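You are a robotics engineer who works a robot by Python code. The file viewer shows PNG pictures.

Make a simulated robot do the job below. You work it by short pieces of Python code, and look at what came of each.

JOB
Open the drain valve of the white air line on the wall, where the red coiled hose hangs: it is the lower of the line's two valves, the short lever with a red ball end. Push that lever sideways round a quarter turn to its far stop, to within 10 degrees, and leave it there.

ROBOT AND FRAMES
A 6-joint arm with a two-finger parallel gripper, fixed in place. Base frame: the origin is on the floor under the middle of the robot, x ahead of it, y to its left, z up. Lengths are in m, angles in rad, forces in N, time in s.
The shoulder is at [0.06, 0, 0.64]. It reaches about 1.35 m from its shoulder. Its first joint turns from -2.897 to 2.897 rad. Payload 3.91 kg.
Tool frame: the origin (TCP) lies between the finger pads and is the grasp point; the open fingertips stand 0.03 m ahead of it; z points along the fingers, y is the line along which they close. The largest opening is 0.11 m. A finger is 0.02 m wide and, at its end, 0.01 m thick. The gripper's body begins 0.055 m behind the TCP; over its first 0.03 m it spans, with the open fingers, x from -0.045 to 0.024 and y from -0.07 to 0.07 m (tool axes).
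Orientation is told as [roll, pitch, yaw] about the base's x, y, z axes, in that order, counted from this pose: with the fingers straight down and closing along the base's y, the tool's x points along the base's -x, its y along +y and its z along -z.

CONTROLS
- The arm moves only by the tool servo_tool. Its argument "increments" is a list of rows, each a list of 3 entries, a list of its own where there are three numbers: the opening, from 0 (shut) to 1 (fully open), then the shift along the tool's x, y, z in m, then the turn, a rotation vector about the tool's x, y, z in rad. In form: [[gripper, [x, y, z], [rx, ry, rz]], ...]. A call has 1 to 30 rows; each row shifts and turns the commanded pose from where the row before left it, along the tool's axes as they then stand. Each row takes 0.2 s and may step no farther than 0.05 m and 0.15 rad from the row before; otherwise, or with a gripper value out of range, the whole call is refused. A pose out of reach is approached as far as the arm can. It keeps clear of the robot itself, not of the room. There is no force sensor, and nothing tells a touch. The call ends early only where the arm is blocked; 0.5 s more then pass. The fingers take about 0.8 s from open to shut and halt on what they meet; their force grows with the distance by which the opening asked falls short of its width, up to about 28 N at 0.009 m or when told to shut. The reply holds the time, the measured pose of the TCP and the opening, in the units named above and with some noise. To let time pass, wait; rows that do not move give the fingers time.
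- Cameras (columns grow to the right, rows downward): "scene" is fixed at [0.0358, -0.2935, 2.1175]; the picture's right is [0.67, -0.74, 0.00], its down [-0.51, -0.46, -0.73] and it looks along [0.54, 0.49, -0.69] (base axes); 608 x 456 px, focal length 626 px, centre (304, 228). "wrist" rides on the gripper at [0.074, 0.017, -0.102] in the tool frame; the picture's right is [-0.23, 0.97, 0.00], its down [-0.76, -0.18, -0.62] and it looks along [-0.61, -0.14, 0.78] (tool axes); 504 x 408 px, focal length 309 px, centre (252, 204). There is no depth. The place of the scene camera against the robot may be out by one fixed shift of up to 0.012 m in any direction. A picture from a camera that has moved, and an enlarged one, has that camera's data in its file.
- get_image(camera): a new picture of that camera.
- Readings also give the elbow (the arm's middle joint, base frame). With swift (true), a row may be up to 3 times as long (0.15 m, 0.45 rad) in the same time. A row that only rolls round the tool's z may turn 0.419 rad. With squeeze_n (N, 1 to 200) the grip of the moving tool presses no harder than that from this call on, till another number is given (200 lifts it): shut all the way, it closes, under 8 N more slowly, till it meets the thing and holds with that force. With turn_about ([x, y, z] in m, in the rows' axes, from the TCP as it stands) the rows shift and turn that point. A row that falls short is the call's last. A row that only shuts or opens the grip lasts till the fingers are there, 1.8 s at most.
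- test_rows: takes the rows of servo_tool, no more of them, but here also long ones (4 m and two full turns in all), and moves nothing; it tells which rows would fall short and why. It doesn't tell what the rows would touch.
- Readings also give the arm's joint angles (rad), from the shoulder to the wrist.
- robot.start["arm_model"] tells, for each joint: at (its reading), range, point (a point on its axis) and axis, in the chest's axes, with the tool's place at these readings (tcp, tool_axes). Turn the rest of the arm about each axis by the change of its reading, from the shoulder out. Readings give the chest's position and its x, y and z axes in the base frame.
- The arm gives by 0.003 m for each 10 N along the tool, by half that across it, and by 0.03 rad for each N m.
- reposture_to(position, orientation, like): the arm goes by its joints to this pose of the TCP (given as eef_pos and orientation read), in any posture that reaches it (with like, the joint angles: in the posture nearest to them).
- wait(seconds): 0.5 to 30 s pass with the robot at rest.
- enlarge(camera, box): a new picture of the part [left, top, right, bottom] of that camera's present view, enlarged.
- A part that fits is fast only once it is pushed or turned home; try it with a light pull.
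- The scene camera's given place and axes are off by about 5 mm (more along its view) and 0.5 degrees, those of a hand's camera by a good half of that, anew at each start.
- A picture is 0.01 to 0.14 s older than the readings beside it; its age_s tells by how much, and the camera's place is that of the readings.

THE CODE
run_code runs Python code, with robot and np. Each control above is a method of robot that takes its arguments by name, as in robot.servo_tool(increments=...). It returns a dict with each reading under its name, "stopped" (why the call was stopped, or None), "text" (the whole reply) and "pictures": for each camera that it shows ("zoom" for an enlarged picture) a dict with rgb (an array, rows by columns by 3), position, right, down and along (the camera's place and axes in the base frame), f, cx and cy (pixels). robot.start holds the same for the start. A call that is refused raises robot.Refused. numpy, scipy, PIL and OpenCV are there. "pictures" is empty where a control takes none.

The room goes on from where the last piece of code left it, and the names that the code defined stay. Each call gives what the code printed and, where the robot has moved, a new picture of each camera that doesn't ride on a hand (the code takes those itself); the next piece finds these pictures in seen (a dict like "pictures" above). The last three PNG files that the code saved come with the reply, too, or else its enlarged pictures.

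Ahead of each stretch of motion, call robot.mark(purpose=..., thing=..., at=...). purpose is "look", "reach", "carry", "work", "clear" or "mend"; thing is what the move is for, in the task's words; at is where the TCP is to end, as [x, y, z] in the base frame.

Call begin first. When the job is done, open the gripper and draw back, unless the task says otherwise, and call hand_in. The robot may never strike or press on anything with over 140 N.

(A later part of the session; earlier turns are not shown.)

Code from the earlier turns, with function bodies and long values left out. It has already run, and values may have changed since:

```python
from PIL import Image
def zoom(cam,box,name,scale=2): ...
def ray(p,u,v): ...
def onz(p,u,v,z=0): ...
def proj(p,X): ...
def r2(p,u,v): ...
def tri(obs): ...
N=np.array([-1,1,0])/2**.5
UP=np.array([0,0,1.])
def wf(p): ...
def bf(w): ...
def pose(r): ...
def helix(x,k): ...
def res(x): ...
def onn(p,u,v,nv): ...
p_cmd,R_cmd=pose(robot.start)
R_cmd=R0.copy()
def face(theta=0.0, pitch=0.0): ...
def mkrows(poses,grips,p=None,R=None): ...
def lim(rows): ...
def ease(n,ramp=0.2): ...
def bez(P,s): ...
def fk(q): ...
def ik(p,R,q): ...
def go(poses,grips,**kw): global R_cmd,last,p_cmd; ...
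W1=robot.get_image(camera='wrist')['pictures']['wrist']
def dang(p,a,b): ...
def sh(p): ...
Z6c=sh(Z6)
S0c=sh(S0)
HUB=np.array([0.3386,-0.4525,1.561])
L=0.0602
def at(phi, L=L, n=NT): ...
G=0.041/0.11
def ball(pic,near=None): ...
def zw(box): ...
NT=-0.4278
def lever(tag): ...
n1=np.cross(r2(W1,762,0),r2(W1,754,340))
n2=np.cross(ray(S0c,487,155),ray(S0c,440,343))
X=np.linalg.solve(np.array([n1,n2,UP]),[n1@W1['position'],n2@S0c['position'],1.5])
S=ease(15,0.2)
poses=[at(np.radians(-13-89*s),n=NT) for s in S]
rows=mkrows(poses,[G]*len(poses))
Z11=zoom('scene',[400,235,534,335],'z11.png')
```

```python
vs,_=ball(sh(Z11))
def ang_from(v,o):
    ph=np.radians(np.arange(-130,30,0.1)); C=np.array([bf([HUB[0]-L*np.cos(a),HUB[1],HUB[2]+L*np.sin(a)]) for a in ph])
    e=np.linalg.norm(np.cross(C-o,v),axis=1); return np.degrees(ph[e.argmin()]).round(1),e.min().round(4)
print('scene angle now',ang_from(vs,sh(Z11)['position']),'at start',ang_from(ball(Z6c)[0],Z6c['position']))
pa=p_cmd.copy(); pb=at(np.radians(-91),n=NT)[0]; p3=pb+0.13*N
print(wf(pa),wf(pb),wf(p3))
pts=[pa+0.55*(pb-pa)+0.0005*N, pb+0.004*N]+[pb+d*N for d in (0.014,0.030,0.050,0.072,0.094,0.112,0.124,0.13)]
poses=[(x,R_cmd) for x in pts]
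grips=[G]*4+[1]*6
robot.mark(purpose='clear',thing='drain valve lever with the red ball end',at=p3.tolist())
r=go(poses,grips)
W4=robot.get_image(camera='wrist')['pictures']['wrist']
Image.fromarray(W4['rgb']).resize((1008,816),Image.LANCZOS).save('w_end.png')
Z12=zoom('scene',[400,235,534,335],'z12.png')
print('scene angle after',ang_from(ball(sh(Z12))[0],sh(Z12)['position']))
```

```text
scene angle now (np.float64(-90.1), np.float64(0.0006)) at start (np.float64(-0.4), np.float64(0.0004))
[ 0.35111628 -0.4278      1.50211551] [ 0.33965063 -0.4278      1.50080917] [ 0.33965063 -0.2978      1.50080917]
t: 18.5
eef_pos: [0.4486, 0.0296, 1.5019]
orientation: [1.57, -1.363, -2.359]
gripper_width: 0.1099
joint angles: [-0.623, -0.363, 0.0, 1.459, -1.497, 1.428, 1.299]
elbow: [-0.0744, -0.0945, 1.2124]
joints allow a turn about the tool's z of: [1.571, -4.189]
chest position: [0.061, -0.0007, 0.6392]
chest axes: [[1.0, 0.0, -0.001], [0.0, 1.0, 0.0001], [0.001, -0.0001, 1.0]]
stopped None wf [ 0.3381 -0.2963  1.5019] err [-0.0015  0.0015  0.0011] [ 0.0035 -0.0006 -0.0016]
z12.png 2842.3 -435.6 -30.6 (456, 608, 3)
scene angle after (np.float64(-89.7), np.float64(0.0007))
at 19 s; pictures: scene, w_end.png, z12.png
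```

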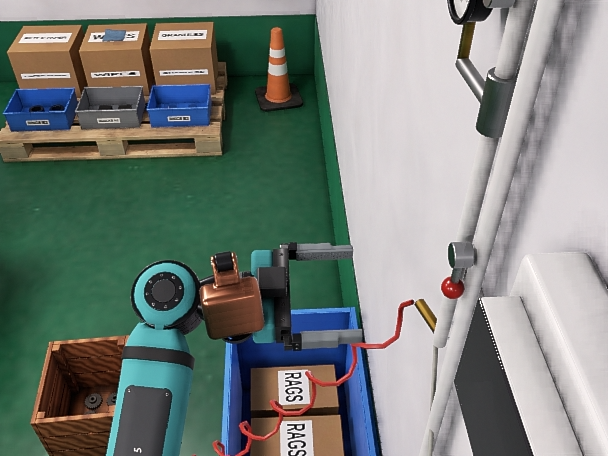

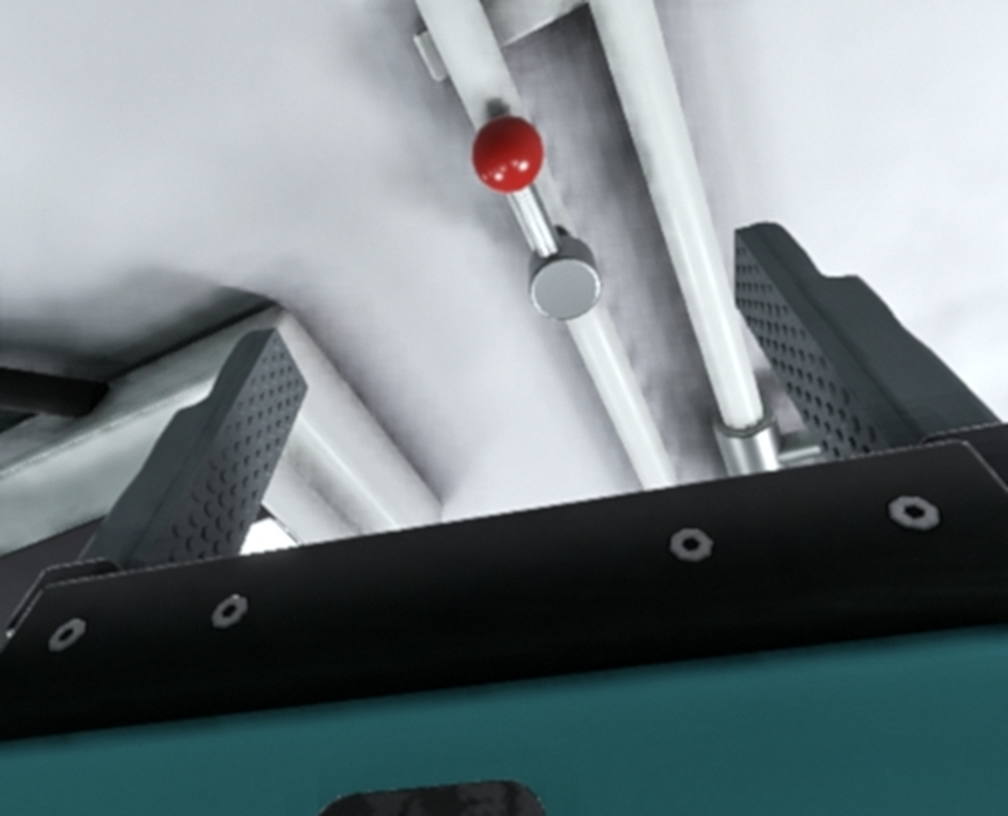

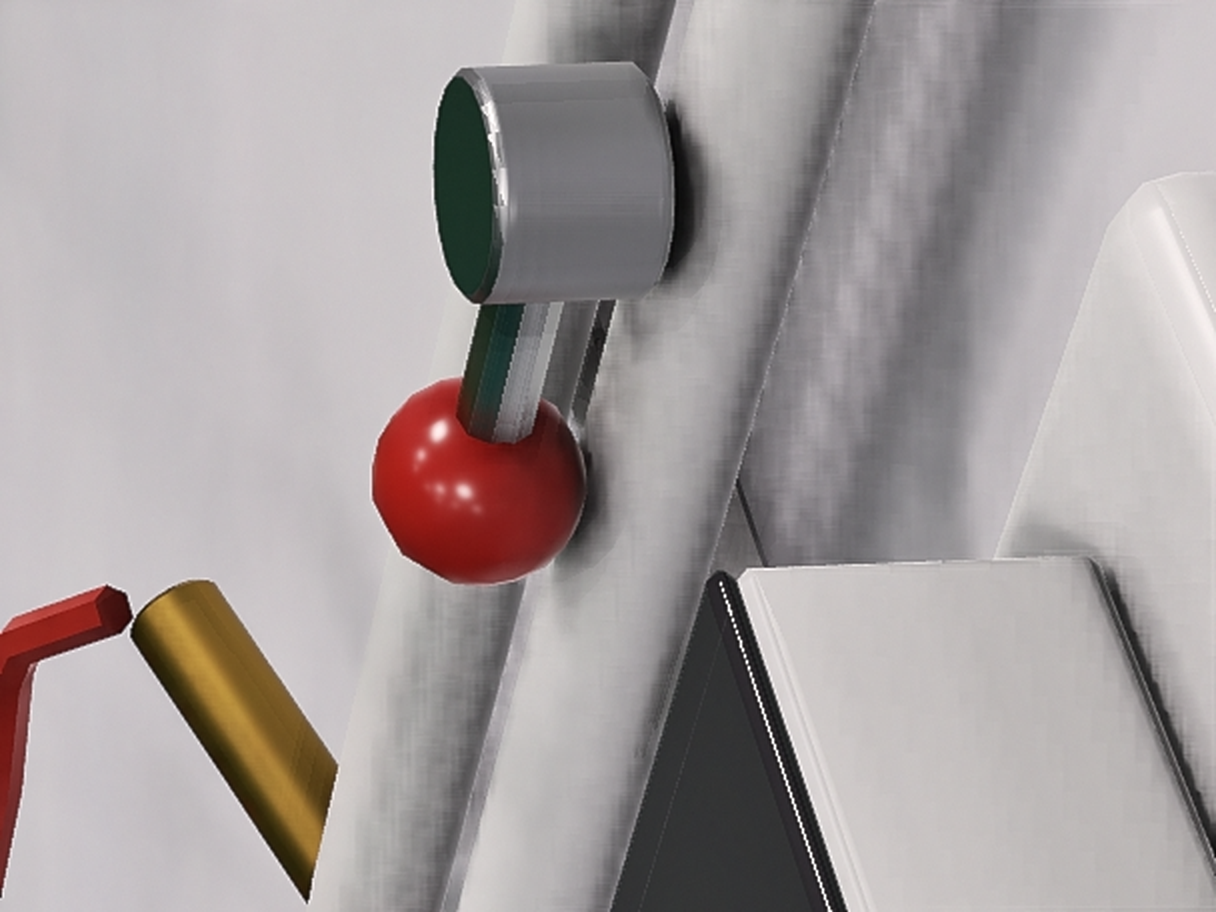

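Request:
hand_in()

```text
Handed in.
```

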